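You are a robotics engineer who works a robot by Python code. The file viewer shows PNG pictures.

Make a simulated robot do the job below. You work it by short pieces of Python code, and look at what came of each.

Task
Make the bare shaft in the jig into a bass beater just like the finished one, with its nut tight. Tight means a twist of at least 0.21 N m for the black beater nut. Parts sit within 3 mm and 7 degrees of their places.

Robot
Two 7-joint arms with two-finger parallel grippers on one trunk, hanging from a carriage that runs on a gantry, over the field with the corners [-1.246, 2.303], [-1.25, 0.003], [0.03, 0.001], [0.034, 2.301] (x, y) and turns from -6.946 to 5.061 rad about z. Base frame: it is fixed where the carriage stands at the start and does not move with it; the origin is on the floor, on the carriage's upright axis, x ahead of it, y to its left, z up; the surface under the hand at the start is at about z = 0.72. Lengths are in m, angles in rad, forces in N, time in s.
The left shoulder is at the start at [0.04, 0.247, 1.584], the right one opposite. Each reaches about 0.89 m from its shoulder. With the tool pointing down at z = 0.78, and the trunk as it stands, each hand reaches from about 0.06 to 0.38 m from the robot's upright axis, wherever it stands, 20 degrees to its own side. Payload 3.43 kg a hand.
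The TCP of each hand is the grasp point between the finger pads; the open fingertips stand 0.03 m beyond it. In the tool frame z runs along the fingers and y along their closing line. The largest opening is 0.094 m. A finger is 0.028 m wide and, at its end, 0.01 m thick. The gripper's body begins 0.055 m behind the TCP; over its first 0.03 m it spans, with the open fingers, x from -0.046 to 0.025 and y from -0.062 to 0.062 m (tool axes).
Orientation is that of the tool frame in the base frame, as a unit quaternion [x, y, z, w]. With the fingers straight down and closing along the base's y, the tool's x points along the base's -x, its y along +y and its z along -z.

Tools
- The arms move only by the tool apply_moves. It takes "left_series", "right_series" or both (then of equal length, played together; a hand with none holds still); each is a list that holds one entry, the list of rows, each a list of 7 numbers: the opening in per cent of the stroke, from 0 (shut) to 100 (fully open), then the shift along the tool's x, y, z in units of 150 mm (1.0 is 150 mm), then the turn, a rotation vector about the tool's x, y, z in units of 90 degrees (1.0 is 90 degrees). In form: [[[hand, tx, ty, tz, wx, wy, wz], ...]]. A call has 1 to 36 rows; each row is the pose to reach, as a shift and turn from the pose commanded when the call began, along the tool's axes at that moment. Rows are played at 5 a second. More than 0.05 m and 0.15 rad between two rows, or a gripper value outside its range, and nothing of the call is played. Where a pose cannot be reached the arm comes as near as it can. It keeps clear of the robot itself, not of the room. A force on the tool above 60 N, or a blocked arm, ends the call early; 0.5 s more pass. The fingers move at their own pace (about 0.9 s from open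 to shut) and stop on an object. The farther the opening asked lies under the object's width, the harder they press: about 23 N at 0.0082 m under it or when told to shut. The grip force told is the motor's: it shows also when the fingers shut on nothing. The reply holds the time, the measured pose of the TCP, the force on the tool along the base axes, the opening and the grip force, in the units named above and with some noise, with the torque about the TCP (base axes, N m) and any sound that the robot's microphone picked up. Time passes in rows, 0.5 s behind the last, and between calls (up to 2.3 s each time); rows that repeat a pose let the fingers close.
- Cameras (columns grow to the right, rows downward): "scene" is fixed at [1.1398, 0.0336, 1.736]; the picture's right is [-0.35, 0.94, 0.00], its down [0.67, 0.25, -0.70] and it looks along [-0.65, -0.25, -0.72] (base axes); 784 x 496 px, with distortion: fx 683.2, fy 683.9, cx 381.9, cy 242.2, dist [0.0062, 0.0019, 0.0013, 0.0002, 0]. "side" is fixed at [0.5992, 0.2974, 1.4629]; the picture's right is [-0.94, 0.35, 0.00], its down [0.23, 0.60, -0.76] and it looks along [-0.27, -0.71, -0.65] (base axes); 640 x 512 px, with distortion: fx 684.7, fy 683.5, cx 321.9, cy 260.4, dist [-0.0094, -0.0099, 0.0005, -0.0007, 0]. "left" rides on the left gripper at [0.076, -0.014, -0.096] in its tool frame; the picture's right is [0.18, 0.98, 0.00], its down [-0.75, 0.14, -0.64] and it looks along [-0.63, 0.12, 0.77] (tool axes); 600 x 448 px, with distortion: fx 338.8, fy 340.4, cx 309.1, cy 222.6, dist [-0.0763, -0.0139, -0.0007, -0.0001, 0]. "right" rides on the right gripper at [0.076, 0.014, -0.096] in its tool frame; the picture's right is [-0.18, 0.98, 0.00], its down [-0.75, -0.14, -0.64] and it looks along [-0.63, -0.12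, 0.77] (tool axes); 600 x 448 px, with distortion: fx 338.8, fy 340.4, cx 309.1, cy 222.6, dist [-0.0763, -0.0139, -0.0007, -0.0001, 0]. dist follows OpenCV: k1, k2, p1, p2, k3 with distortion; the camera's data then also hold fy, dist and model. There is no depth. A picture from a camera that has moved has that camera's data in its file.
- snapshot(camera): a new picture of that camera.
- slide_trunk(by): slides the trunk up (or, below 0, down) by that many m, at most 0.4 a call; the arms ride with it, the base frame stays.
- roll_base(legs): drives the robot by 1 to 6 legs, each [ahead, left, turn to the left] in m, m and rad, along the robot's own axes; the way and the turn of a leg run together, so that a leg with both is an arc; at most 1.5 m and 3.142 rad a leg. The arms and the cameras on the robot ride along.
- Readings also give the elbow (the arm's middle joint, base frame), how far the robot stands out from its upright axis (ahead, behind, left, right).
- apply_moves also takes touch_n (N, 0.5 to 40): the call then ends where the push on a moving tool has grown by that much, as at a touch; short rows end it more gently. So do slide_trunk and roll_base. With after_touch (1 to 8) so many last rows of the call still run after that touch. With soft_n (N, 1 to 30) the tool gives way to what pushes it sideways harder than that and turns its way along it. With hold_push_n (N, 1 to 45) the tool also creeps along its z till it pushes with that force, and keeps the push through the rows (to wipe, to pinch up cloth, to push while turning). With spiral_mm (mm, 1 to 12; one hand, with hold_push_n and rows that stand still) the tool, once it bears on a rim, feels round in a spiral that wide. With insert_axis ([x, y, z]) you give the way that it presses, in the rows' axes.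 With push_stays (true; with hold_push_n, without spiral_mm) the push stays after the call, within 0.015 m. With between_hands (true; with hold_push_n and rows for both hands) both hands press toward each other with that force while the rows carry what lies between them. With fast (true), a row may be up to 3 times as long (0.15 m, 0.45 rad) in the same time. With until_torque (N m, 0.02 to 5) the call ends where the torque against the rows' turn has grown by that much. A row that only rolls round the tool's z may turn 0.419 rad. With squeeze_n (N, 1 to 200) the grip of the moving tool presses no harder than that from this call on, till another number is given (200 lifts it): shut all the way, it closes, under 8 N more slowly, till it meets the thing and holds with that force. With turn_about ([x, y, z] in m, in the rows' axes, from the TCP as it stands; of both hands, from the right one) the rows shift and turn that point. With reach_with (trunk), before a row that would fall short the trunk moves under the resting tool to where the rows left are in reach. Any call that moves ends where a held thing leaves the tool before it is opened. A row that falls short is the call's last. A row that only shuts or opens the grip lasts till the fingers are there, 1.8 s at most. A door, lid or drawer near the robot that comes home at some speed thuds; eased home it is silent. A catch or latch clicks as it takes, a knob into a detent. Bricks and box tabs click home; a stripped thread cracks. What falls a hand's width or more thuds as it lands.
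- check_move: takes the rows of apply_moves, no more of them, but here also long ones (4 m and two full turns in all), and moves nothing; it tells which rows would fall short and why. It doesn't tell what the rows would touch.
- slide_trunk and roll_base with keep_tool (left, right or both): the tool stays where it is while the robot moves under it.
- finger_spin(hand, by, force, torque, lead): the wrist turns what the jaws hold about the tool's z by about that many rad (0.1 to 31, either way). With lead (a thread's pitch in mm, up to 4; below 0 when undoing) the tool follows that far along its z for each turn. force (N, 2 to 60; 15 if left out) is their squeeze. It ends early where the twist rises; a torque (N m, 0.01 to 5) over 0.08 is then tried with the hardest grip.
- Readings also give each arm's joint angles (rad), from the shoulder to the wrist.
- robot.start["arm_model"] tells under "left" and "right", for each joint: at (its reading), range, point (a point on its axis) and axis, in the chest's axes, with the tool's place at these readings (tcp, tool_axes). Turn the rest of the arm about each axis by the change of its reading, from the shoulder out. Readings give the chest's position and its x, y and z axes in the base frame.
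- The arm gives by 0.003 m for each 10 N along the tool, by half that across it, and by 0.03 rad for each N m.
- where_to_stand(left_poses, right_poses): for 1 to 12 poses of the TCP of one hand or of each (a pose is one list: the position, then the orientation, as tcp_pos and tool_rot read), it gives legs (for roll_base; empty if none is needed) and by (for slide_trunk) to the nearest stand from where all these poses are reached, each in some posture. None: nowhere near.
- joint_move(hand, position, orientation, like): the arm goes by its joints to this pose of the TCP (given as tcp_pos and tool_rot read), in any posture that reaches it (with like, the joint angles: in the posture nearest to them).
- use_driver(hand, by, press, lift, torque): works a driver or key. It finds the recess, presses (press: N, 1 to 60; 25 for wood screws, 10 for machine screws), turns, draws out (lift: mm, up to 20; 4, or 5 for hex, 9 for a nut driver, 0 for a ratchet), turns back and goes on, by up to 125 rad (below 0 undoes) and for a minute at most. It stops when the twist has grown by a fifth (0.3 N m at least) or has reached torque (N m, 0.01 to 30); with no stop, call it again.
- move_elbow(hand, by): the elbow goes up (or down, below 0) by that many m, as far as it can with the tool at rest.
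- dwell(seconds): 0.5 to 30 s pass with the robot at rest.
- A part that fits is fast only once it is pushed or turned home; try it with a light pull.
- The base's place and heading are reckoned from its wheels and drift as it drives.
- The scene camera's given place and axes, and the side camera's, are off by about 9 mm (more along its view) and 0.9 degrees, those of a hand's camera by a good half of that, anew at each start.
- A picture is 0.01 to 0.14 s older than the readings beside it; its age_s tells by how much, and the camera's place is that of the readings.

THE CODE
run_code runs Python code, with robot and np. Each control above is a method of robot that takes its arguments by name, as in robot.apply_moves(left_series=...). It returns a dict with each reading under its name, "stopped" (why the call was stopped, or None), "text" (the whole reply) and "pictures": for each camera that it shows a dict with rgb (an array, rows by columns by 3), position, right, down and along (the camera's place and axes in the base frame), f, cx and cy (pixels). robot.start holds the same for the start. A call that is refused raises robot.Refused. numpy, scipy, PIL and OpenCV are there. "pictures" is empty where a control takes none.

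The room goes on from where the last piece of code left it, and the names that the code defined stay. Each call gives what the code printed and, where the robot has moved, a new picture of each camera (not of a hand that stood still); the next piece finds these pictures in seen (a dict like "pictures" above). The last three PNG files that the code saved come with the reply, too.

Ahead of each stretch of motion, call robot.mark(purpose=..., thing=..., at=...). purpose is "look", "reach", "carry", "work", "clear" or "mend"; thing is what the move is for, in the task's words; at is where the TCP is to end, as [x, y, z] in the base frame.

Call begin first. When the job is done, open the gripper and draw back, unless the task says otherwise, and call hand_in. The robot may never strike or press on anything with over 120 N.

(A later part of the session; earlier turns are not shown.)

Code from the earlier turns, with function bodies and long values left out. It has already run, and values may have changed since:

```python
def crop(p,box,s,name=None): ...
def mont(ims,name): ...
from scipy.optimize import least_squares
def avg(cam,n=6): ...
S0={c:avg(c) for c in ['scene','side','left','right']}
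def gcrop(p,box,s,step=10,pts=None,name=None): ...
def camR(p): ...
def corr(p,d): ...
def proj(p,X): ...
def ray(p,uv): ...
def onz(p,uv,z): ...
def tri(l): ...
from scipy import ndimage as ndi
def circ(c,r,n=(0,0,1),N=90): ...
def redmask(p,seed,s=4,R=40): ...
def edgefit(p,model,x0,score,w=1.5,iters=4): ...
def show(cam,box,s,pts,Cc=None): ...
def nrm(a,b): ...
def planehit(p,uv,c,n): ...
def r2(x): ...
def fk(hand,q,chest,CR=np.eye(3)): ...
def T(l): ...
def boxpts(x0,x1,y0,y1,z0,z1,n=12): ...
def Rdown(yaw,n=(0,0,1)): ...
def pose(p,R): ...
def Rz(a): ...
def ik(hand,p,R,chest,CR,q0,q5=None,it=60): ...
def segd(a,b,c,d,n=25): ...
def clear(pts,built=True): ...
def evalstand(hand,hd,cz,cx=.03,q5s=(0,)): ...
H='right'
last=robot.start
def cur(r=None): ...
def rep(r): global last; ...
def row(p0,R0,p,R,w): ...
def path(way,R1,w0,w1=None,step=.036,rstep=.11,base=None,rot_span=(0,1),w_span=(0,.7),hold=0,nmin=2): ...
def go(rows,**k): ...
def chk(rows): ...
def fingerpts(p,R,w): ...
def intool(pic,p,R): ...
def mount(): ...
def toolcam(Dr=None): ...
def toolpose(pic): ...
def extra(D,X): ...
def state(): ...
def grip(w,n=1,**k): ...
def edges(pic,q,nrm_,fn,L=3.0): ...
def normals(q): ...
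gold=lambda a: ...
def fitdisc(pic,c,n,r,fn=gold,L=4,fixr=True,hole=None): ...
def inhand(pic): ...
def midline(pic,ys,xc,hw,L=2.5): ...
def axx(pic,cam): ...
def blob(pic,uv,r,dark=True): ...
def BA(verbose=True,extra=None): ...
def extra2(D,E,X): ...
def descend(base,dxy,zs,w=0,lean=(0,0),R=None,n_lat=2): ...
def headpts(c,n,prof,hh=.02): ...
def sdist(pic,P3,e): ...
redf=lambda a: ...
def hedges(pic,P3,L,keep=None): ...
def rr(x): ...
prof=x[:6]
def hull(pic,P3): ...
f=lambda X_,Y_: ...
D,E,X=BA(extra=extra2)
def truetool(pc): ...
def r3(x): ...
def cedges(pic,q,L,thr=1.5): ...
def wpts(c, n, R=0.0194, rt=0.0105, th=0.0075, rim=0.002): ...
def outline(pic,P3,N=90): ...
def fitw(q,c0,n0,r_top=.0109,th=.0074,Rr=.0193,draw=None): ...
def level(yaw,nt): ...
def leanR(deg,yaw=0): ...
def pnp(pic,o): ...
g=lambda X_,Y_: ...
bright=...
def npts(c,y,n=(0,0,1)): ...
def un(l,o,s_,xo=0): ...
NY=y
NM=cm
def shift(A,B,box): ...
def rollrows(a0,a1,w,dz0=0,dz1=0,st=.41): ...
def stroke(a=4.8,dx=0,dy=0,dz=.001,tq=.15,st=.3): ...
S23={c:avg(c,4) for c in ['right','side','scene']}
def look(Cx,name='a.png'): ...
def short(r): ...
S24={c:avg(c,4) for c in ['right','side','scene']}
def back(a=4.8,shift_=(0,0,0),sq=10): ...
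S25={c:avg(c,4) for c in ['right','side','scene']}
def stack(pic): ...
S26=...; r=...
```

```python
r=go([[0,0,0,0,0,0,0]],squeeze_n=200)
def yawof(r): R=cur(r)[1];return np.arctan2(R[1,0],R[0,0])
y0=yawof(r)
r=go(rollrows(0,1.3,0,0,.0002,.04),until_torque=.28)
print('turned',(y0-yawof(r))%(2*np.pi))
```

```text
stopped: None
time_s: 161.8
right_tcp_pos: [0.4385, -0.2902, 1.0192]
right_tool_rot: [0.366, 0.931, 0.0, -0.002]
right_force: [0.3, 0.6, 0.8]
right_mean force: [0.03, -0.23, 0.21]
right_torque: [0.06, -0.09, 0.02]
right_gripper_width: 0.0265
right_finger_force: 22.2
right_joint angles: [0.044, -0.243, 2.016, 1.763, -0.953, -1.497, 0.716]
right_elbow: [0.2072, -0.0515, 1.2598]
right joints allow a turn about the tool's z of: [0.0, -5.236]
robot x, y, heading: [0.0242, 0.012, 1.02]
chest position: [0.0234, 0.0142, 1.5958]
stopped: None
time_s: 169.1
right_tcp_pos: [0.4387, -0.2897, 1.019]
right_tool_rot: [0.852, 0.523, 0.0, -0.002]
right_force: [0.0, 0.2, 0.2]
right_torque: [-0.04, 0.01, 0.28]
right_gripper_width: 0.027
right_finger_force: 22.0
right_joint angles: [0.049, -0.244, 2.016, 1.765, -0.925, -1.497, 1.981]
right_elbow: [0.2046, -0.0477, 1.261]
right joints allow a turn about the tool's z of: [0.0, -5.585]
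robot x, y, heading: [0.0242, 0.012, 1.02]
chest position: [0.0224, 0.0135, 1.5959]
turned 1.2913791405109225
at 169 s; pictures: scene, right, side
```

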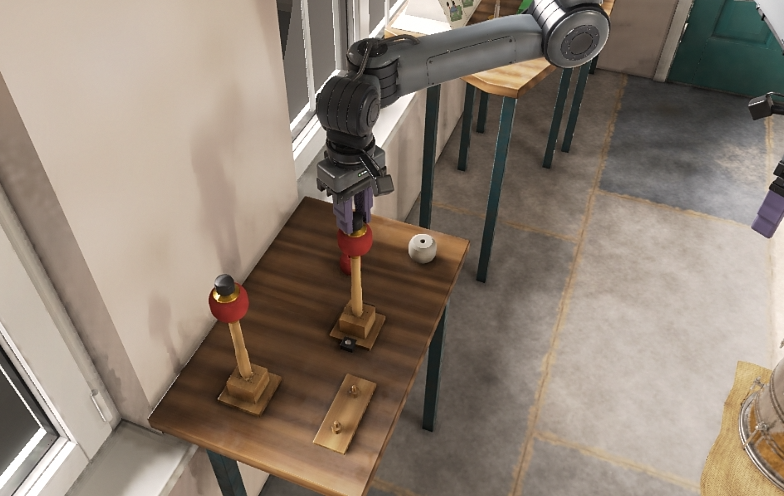

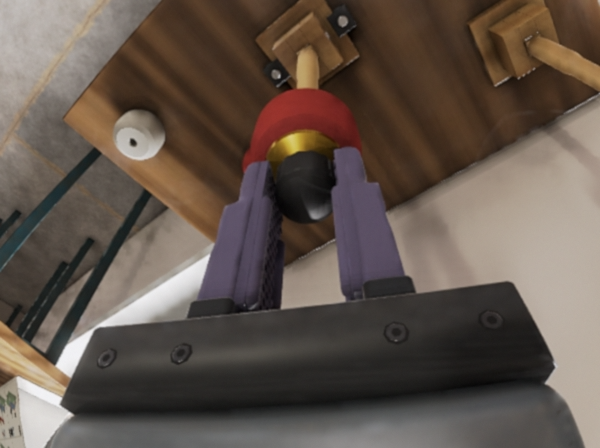

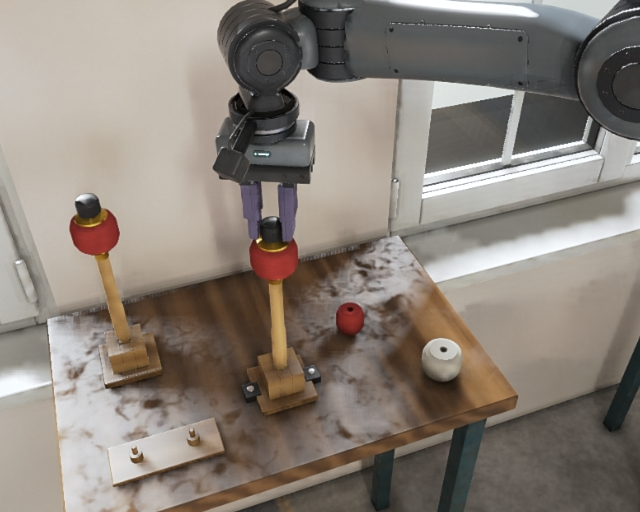

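```python
r=rep(robot.dwell(seconds=.5))
S27={c:avg(c,8) for c in ['right','side','scene']};print(stack(S27['side']))
mont([gcrop(bright(S26['right'],.6),(262,120,350,230),7),gcrop(bright(S27['right'],.6),(262,120,350,230),7)],'a.png')
look({c:corr(S27[c],D[c]) for c in S27},'b.png')
```

```text
stopped: None
time_s: 169.6
right_tcp_pos: [0.4387, -0.2897, 1.019]
right_tool_rot: [0.853, 0.522, 0.0, -0.002]
right_force: [-1.1, 0.6, 0.4]
right_mean force: [0.01, 0.27, -0.21]
right_torque: [0.01, -0.02, 0.16]
right_gripper_width: 0.027
right_finger_force: 21.8
right_joint angles: [0.049, -0.246, 2.016, 1.765, -0.923, -1.497, 1.983]
right_elbow: [0.2046, -0.0477, 1.261]
robot x, y, heading: [0.0242, 0.012, 1.02]
chest position: [0.0224, 0.0135, 1.5958]
(np.float64(215.45), np.float64(250.3), np.float64(34.85))
at 170 s; pictures: scene, side, a.png, b.png
```

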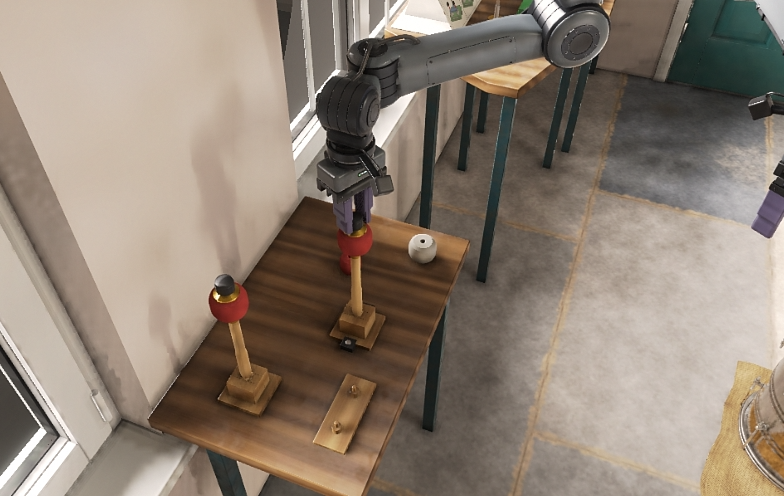

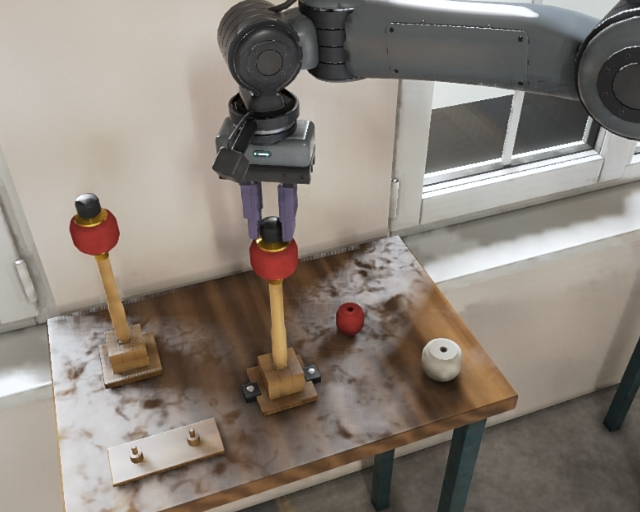

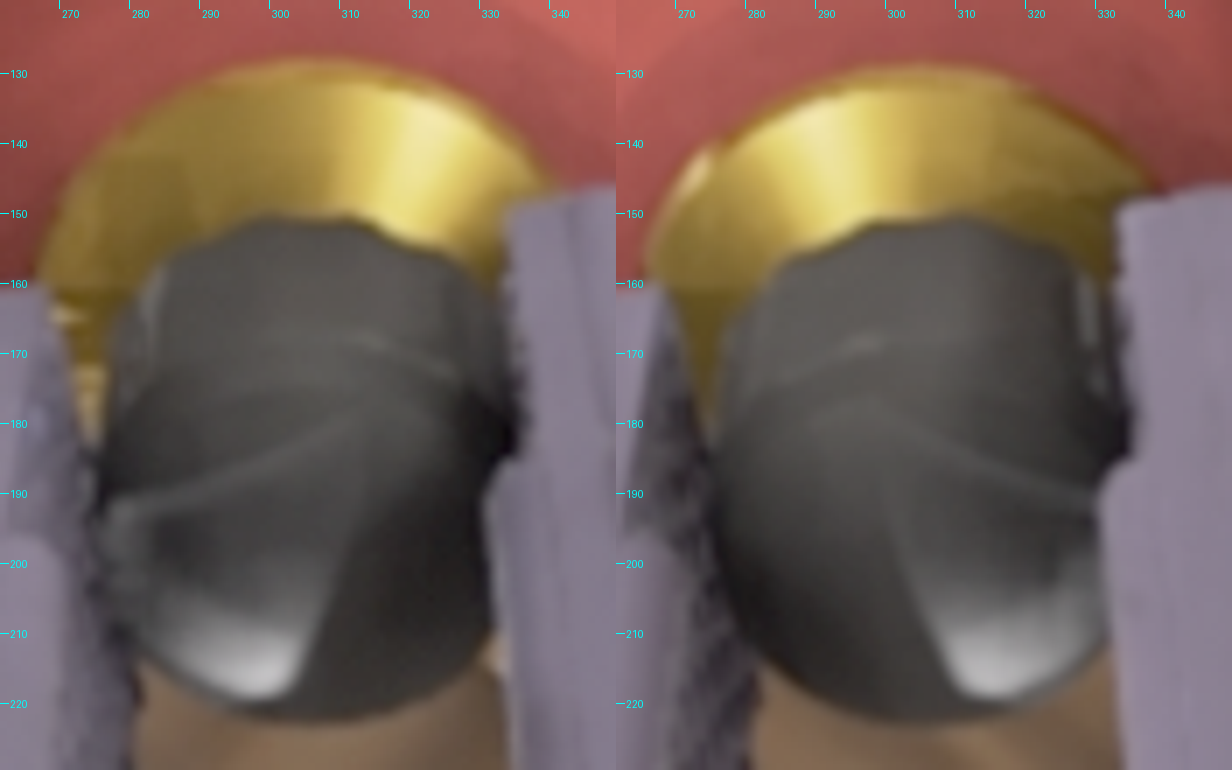

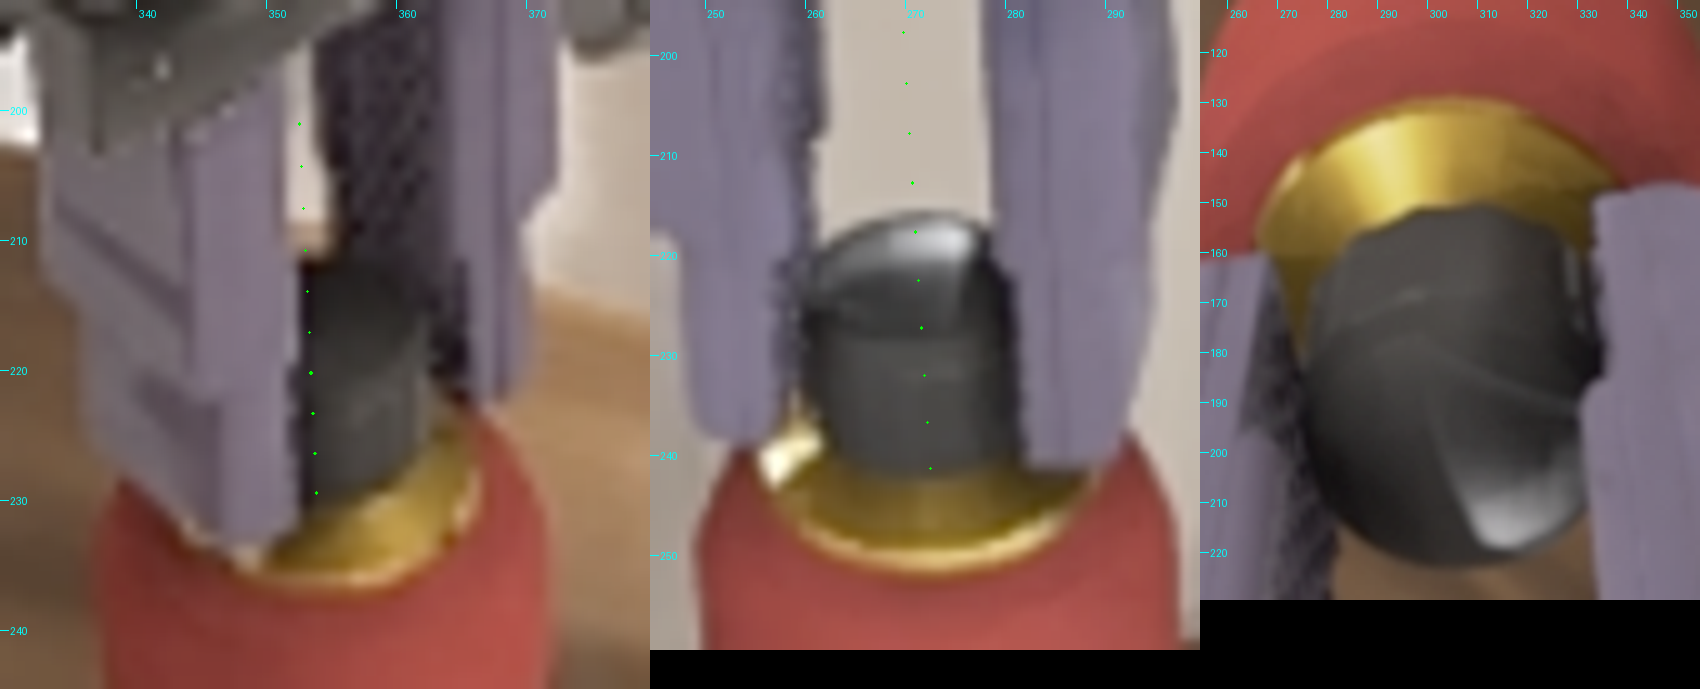

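```python
y0=yawof(last)
r=go(rollrows(0,.24,0,0,0,.04),until_torque=.22)
print('turned',(y0-yawof(r))%(2*np.pi))
```

```text
stopped: None
time_s: 171.6
right_tcp_pos: [0.4385, -0.2896, 1.019]
right_tool_rot: [0.91, 0.415, -0.001, 0.0]
right_force: [0.4, 0.1, 0.0]
right_torque: [0.05, -0.05, 0.12]
right_gripper_width: 0.0271
right_finger_force: 22.6
right_joint angles: [0.038, -0.246, 2.007, 1.765, -0.953, -1.492, 2.264]
right_elbow: [0.2062, -0.0507, 1.2592]
right joints allow a turn about the tool's z of: [0.0, -6.283]
robot x, y, heading: [0.0242, 0.012, 1.02]
chest position: [0.0224, 0.0135, 1.5955]
turned 0.2425895484088756
at 172 s; pictures: scene, right, side
```

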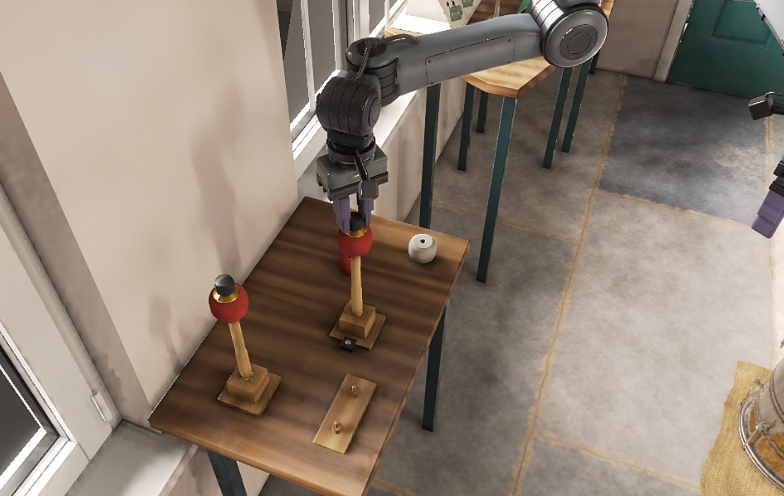

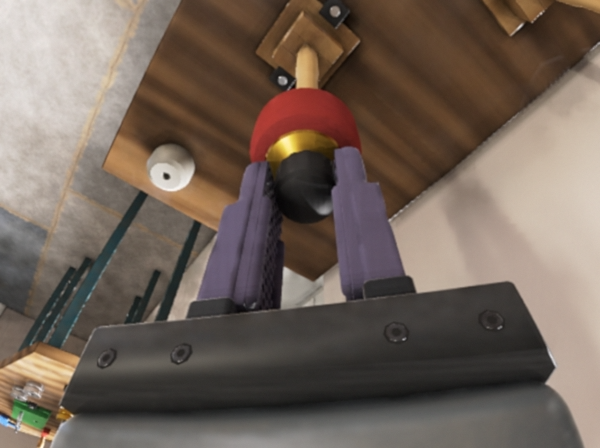

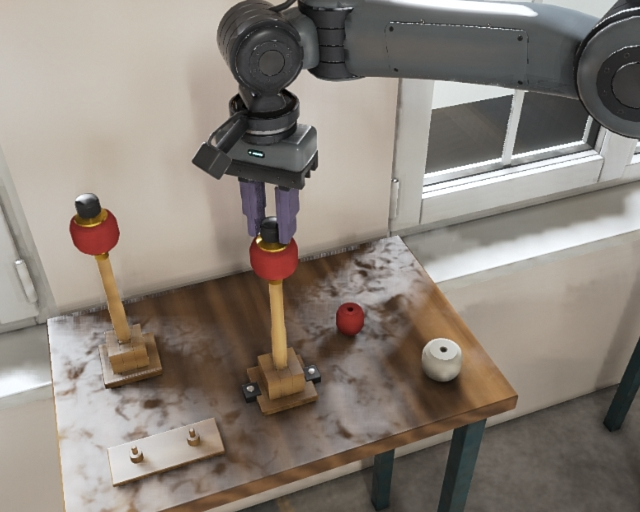

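```python
print(last['text']);print(last.keys())
S28={c:avg(c,8) for c in ['right','side','scene']};print(stack(S28['side']))
mont([gcrop(bright(S['right'],.6),(268,125,342,200),7.5) for S in(S26,S27,S28)],'a.png')
mont([gcrop(S['right'],(245,0,370,110),4.5) for S in(S25,S27,S28)],'b.png')
mont([gcrop(S['side'],(245,330,320,410),7) for S in(S0,S25,S28)],'c.png')
```

```text
time_s: 171.6
left_tcp_pos: [0.2878, 0.301, 1.1074]
left_tool_rot: [-0.488, 0.873, 0.001, 0.0]
left_force: [0.3, -0.6, 0.3]
left_torque: [0.01, -0.02, 0.03]
left_gripper_width: 0.094
left_finger_force: 0.0
left_joint angles: [0.176, -0.159, -0.745, 1.487, 0.033, -1.723, 0.726]
left_elbow: [-0.0598, 0.2053, 1.2731]
right_tcp_pos: [0.4385, -0.2896, 1.019]
right_tool_rot: [0.91, 0.415, -0.001, 0.0]
right_force: [0.4, 0.1, 0.0]
right_torque: [0.05, -0.05, 0.12]
right_gripper_width: 0.0271
right_finger_force: 22.6
right_joint angles: [0.038, -0.246, 2.007, 1.765, -0.953, -1.492, 2.264]
right_elbow: [0.2062, -0.0507, 1.2592]
right joints allow a turn about the tool's z of: [0.0, -6.283]
trunk travel left (down, up): [-0.749, 0.032]
robot x, y, heading: [0.0242, 0.012, 1.02]
stands out: [0.44, 0.132, 0.312, 0.567]
chest position: [0.0224, 0.0135, 1.5955]
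chest axes: [[0.5238, 0.8518, 0.0], [-0.8518, 0.5238, 0.0], [0.0, 0.0, 1.0]]
dict_keys(['stopped', 'text', 'time_s', 'left_tcp_pos', 'left_tool_rot', 'left_force', 'left_torque', 'left_gripper_width', 'left_finger_force', 'left_joint angles', 'left_elbow', 'right_tcp_pos', 'right_tool_rot', 'right_force', 'right_torque', 'right_gripper_width', 'right_finger_force', 'right_joint angles', 'right_elbow', "right joints allow a turn about the tool's z of", 'trunk travel left (down, up)', 'robot x, y, heading', 'stands out', 'chest position', 'chest axes', 'pictures'])
(np.float64(215.5), np.float64(250.45), np.float64(34.95))
at 172 s; pictures: a.png, b.png, c.png
```

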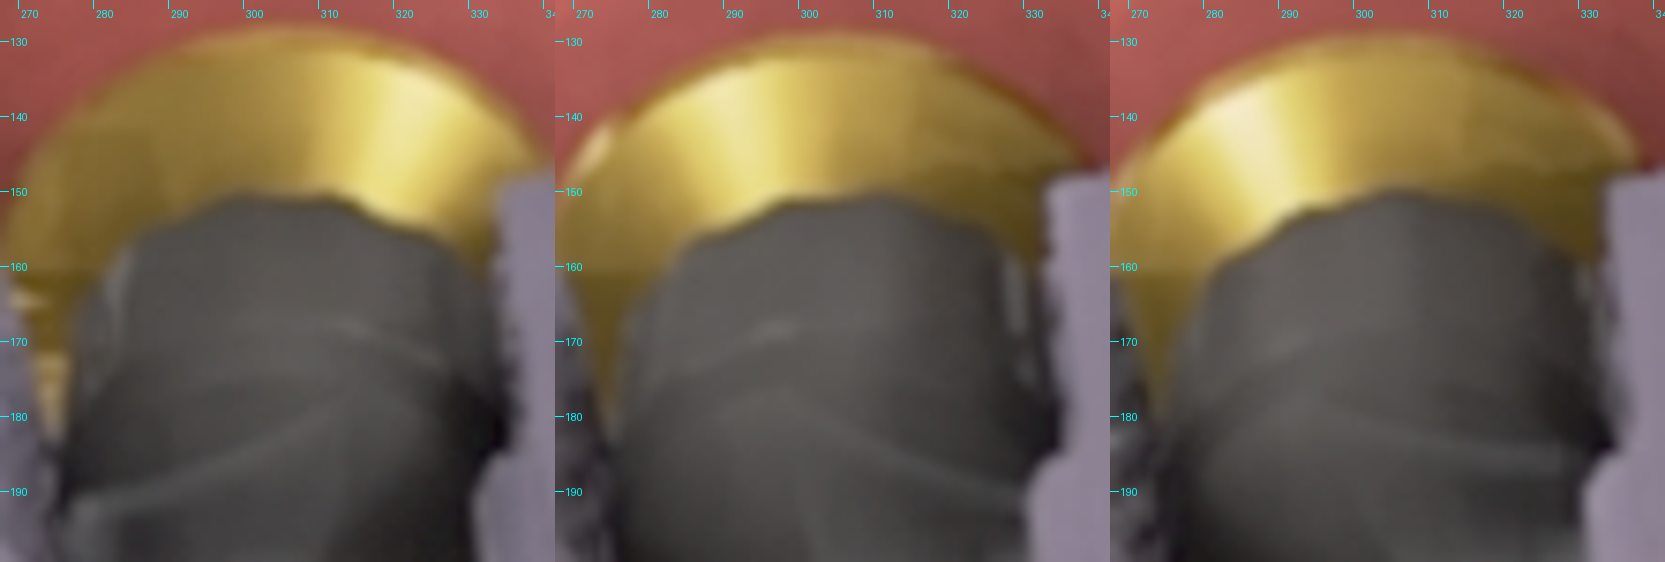

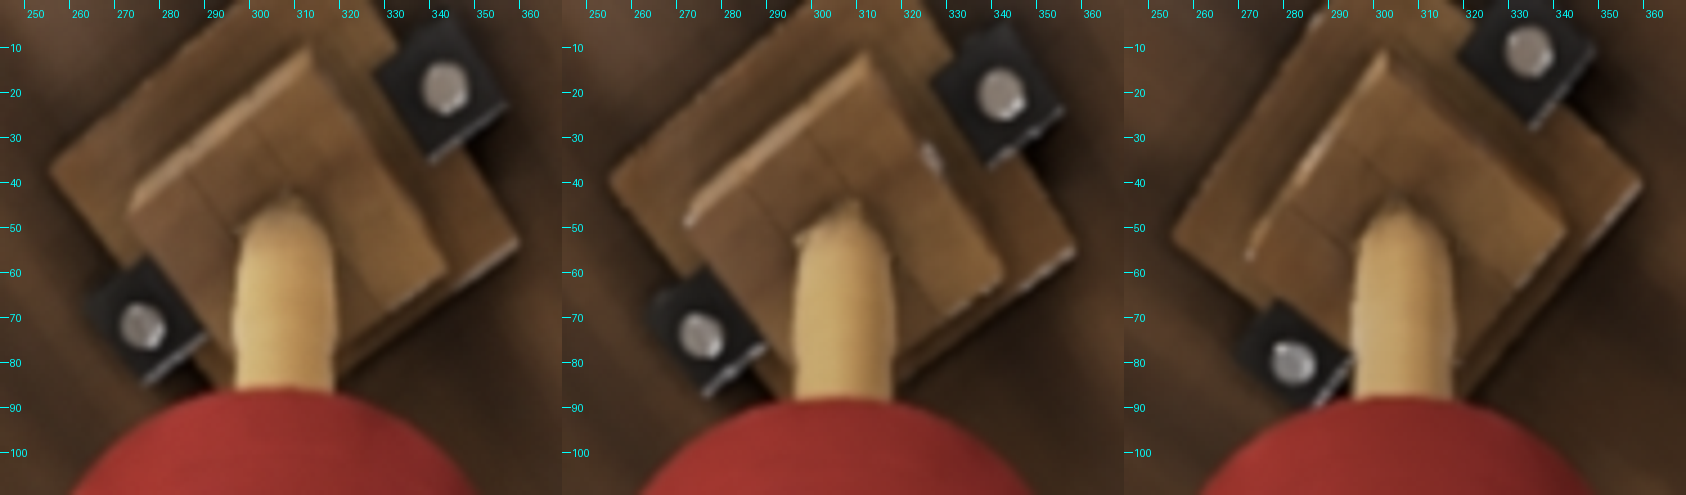

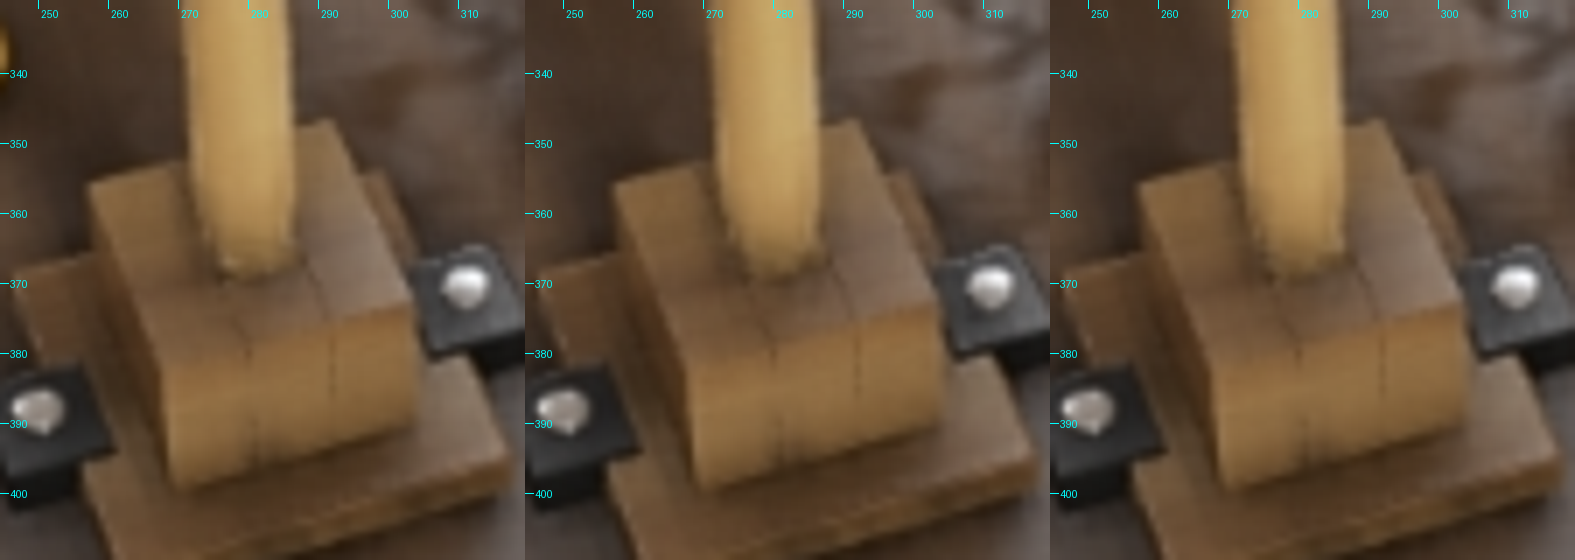

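```python
r=rep(robot.finger_spin(hand=H,by=1.0,force=23,torque=.28,lead=1.0))
```

```text
stopped: the twist at the wrist rose to the torque asked for
time_s: 197.3
right_tcp_pos: [0.4387, -0.2894, 1.0187]
right_tool_rot: [0.724, 0.69, 0.002, -0.002]
right_force: [-0.8, 0.0, -0.3]
right_mean force: [0.28, -0.16, -0.16]
right_torque: [-0.01, -0.03, 0.01]
right_gripper_width: 0.0425
right_finger_force: 0.1
right_joint angles: [-0.4, -0.161, 1.574, 1.674, -1.445, -1.164, 2.499]
right_elbow: [0.1618, -0.1813, 1.2843]
robot x, y, heading: [0.0242, 0.012, 1.02]
chest position: [0.0224, 0.0135, 1.5956]
fingers rolled: 0.244
strokes: 2
stopped: the twist at the wrist rose to the torque asked for
at 197 s; pictures: scene, right, side
```

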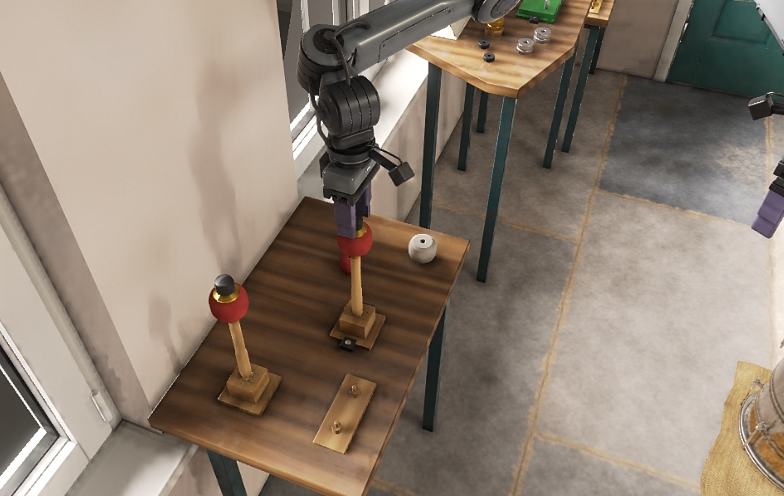

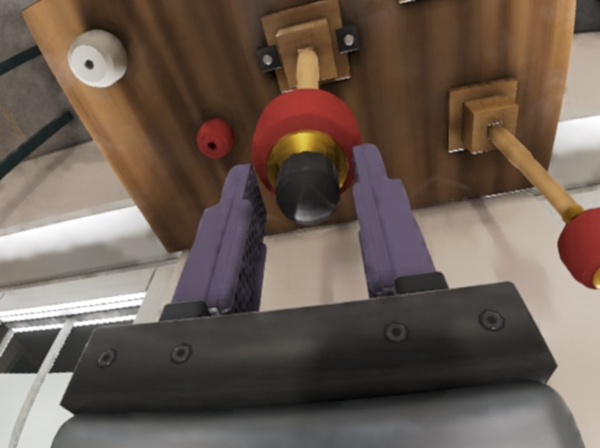

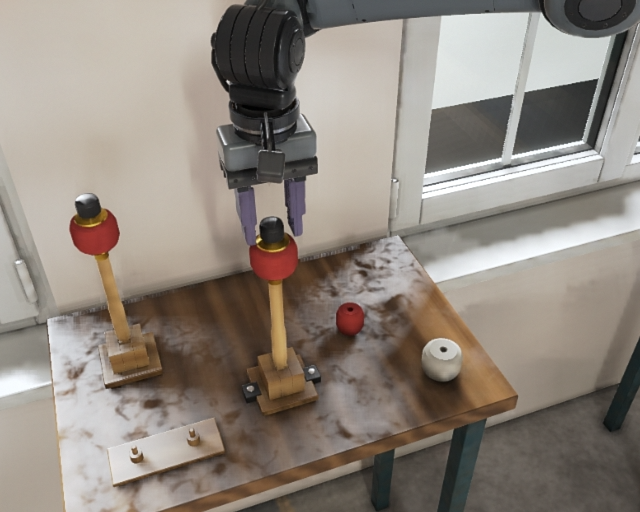

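```python
p,R=cur()
end=p+[0,0,.11]
for cand in([[p[0],p[1],p[2]+.05],p+[.03,.02,.12]],[[p[0],p[1],p[2]+.05],p+[0,0,.12]],[[p[0],p[1],p[2]+.05],p+[.02,-.03,.11]]):
    rows,ps=path(cand,R,.0425,.094,step=.028,w_span=(0,.8));c=robot.check_move(right_series=[rows]);print(c['text'])
    if 'every row' in c['text']:
        robot.mark(purpose='clear',thing='bass beater',at=[float(v) for v in cand[-1]])
        r=go(rows);break
S29={c:avg(c,8) for c in ['side','scene']};C29={c:corr(S29[c],D[c]) for c in S29}
def model(a):
    return [hull_ for hull_ in (npts(np.r_[a,NM[2]-.0005],NY),)]
ims=[]
for cam in('side','scene'):
    for a in(NM[:2],np.array([.4385,-.2895])):
        u,v=proj(C29[cam],np.r_[a,.962])[0];k=1 if cam=='side' else .8
        ims.append(gcrop(C29[cam],(int(u-32*k),int(v-46*k),int(u+32*k),int(v+46*k)),6.5/k,step=0))
mont(ims,'a.png')
for nm,sd,sc in(('finished',(88,205),(224,284)),('new',(272,228),(354,220))):
    c=tri([(C29['side'],sd),(C29['scene'],sc)])-[0,0,.009]
    for it in range(3):
        e=[cedges(C29[k],outline(C29[k],npts(c,NY),100),1.5,3) for k in('side','scene')]
        c=least_squares(lambda x:np.r_[sdist(C29['side'],npts(x,NY),e[0]),sdist(C29['scene'],npts(x,NY),e[1])],c,x_scale=.001,loss='cauchy',f_scale=.4).x
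    h=np.r_[c[:2],.9555]
    for it in range(3):
        e=[hedges(C29[k],headpts(h,[0,0,1],prof),2.5) for k in('side','scene')]
        h=least_squares(lambda x:np.r_[sdist(C29['side'],headpts(x,[0,0,1],prof),e[0]),sdist(C29['scene'],headpts(x,[0,0,1],prof),e[1])],h,x_scale=.001,loss='cauchy',f_scale=.4).x
    print(nm,'nut',c,'head',h)
```

```text
right hand would fall short: row 3, 4, 5, 6 (row 3: joint 5, 7 at its end (1 is at the shoulder); short by 0.017 m and 0.0 rad; another posture of the arm reaches the last pose; with reach_with the robot looks for a place from which the rows are in reach)
right hand would fall short: row 3, 4, 5, 6 (row 3: joint 5, 7 at its end (1 is at the shoulder); short by 0.013 m and 0.0 rad; another posture of the arm reaches the last pose; with reach_with the robot looks for a place from which the rows are in reach)
right hand would fall short: row 3, 4, 5, 6 (row 3: joint 5, 7 at its end (1 is at the shoulder); short by 0.012 m and 0.0 rad; another posture of the arm reaches the last pose; with reach_with the robot looks for a place from which the rows are in reach)
finished nut [ 0.6289 -0.41    0.9852] head [ 0.6294 -0.41    0.9563]
new nut [ 0.4399 -0.2891  0.9843] head [ 0.4397 -0.2889  0.9553]
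at 197 s; pictures: scene, side, a.png
```

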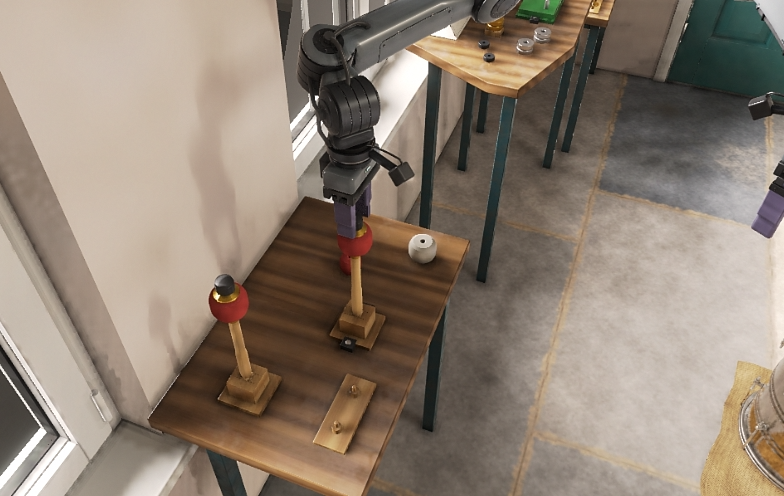

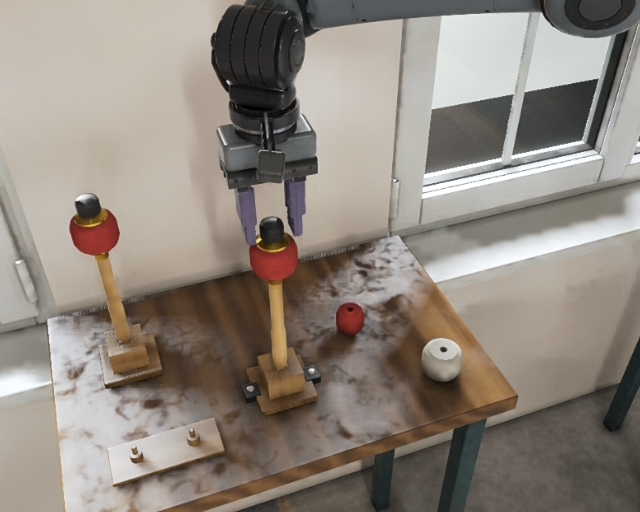

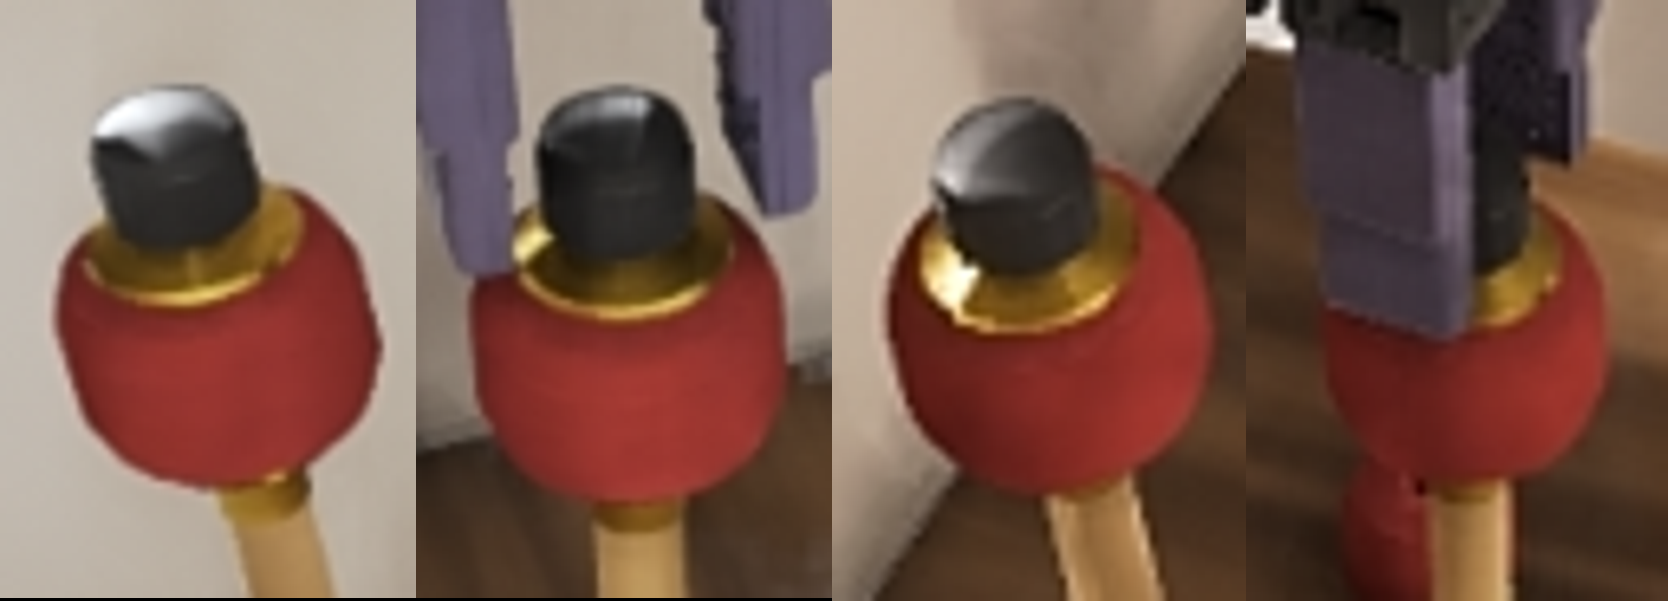

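```python
p,R=cur();done=False
for ang in(.8,1.2,.5):
  for off in([0,.02,.12],[.03,.02,.11],[-.03,-.02,.11]):
    cand=[[p[0],p[1],p[2]+.05],p+off]
    rows,ps=path(cand,Rz(ang)@R,.0425,.094,step=.028,w_span=(0,.8));c=robot.check_move(right_series=[rows]);print(ang,off,c['text'])
    if 'every row' in c['text']:
        robot.mark(purpose='clear',thing='bass beater',at=[float(v) for v in cand[-1]])
        r=go(rows);done=True;break
  if done:break
S30={c:avg(c,6) for c in ['side','scene']}
mont([gcrop(S30['side'],(40,160,500,500),2,step=0),gcrop(S30['scene'],(180,180,480,470),2.35,step=0)],'a.png')
```

```text
0.8 [0, 0.02, 0.12] every row is in reach
stopped: None
time_s: 199.8
right_tcp_pos: [0.4374, -0.2705, 1.1396]
right_tool_rot: [0.399, 0.917, 0.0, -0.002]
right_force: [-0.1, 0.3, 0.5]
right_torque: [-0.02, -0.01, 0.0]
right_gripper_width: 0.092
right_finger_force: 0.1
right_joint angles: [-1.145, 0.192, 1.051, 2.115, -1.435, -0.576, 2.648]
right_elbow: [0.1768, -0.381, 1.4477]
right joints allow a turn about the tool's z of: [0.349, -5.585]
robot x, y, heading: [0.0242, 0.012, 1.02]
chest position: [0.0233, 0.0126, 1.595]
at 200 s; pictures: scene, right, side, a.png
```

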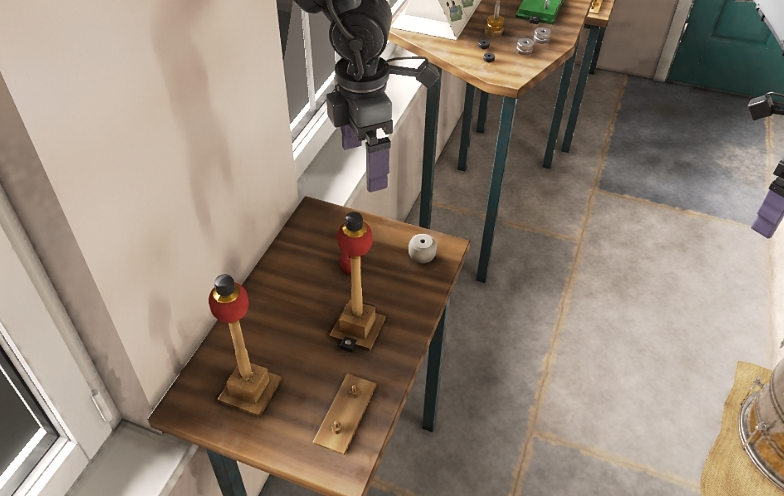

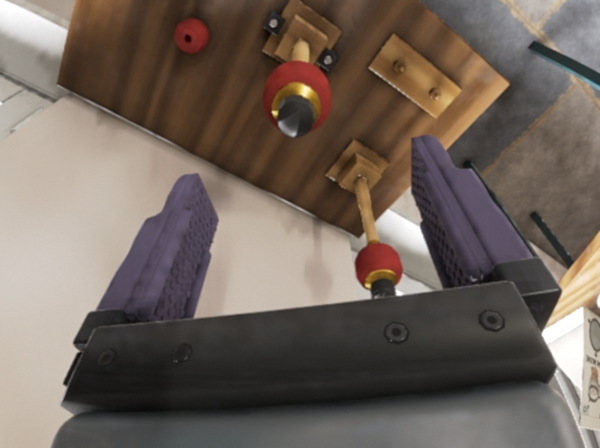

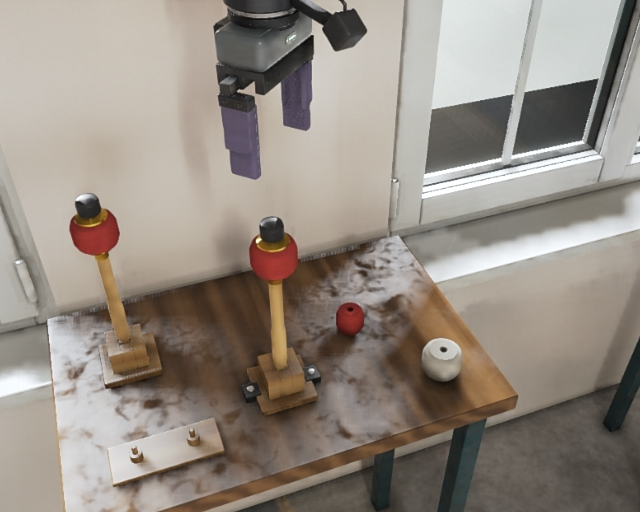

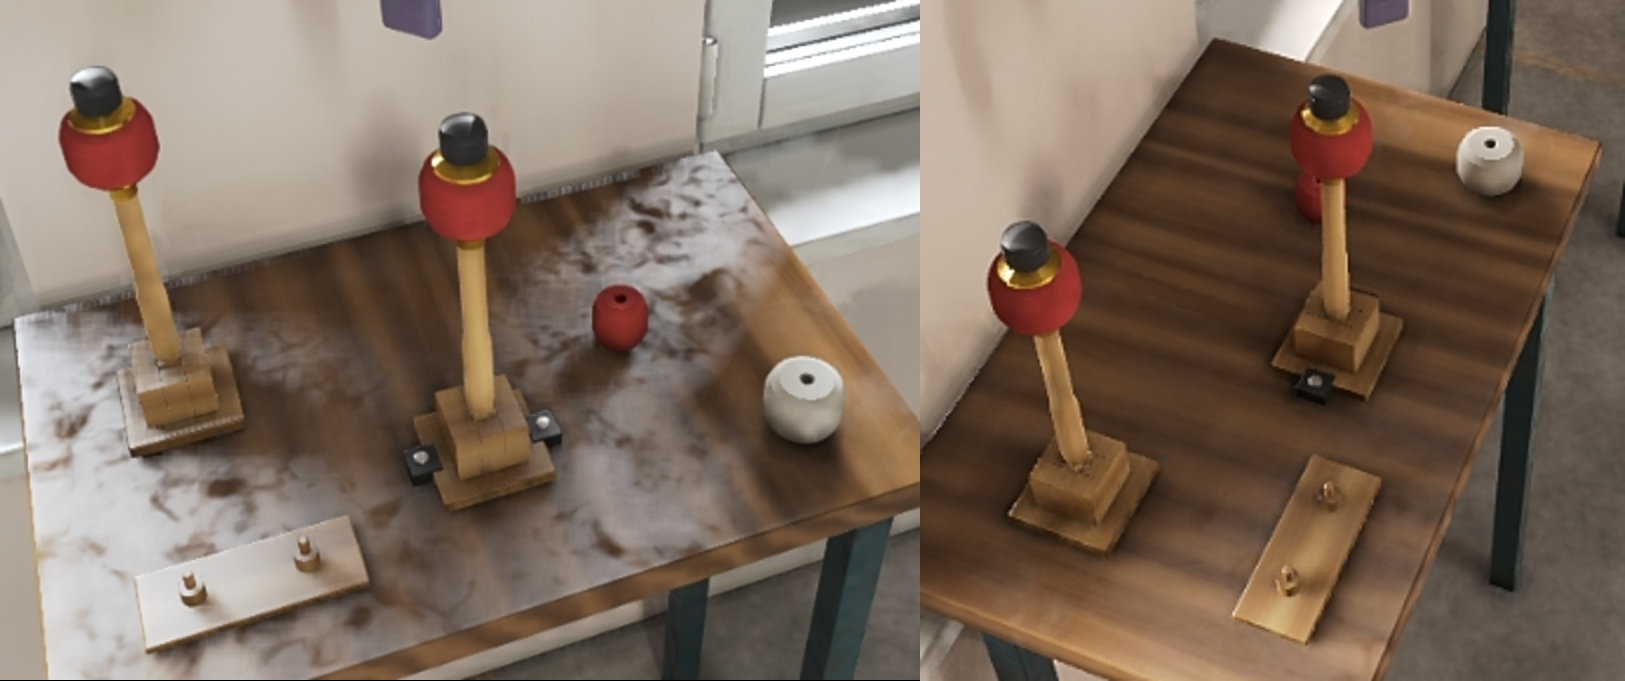

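Request:
hand_in()

```text
Handed in.
```

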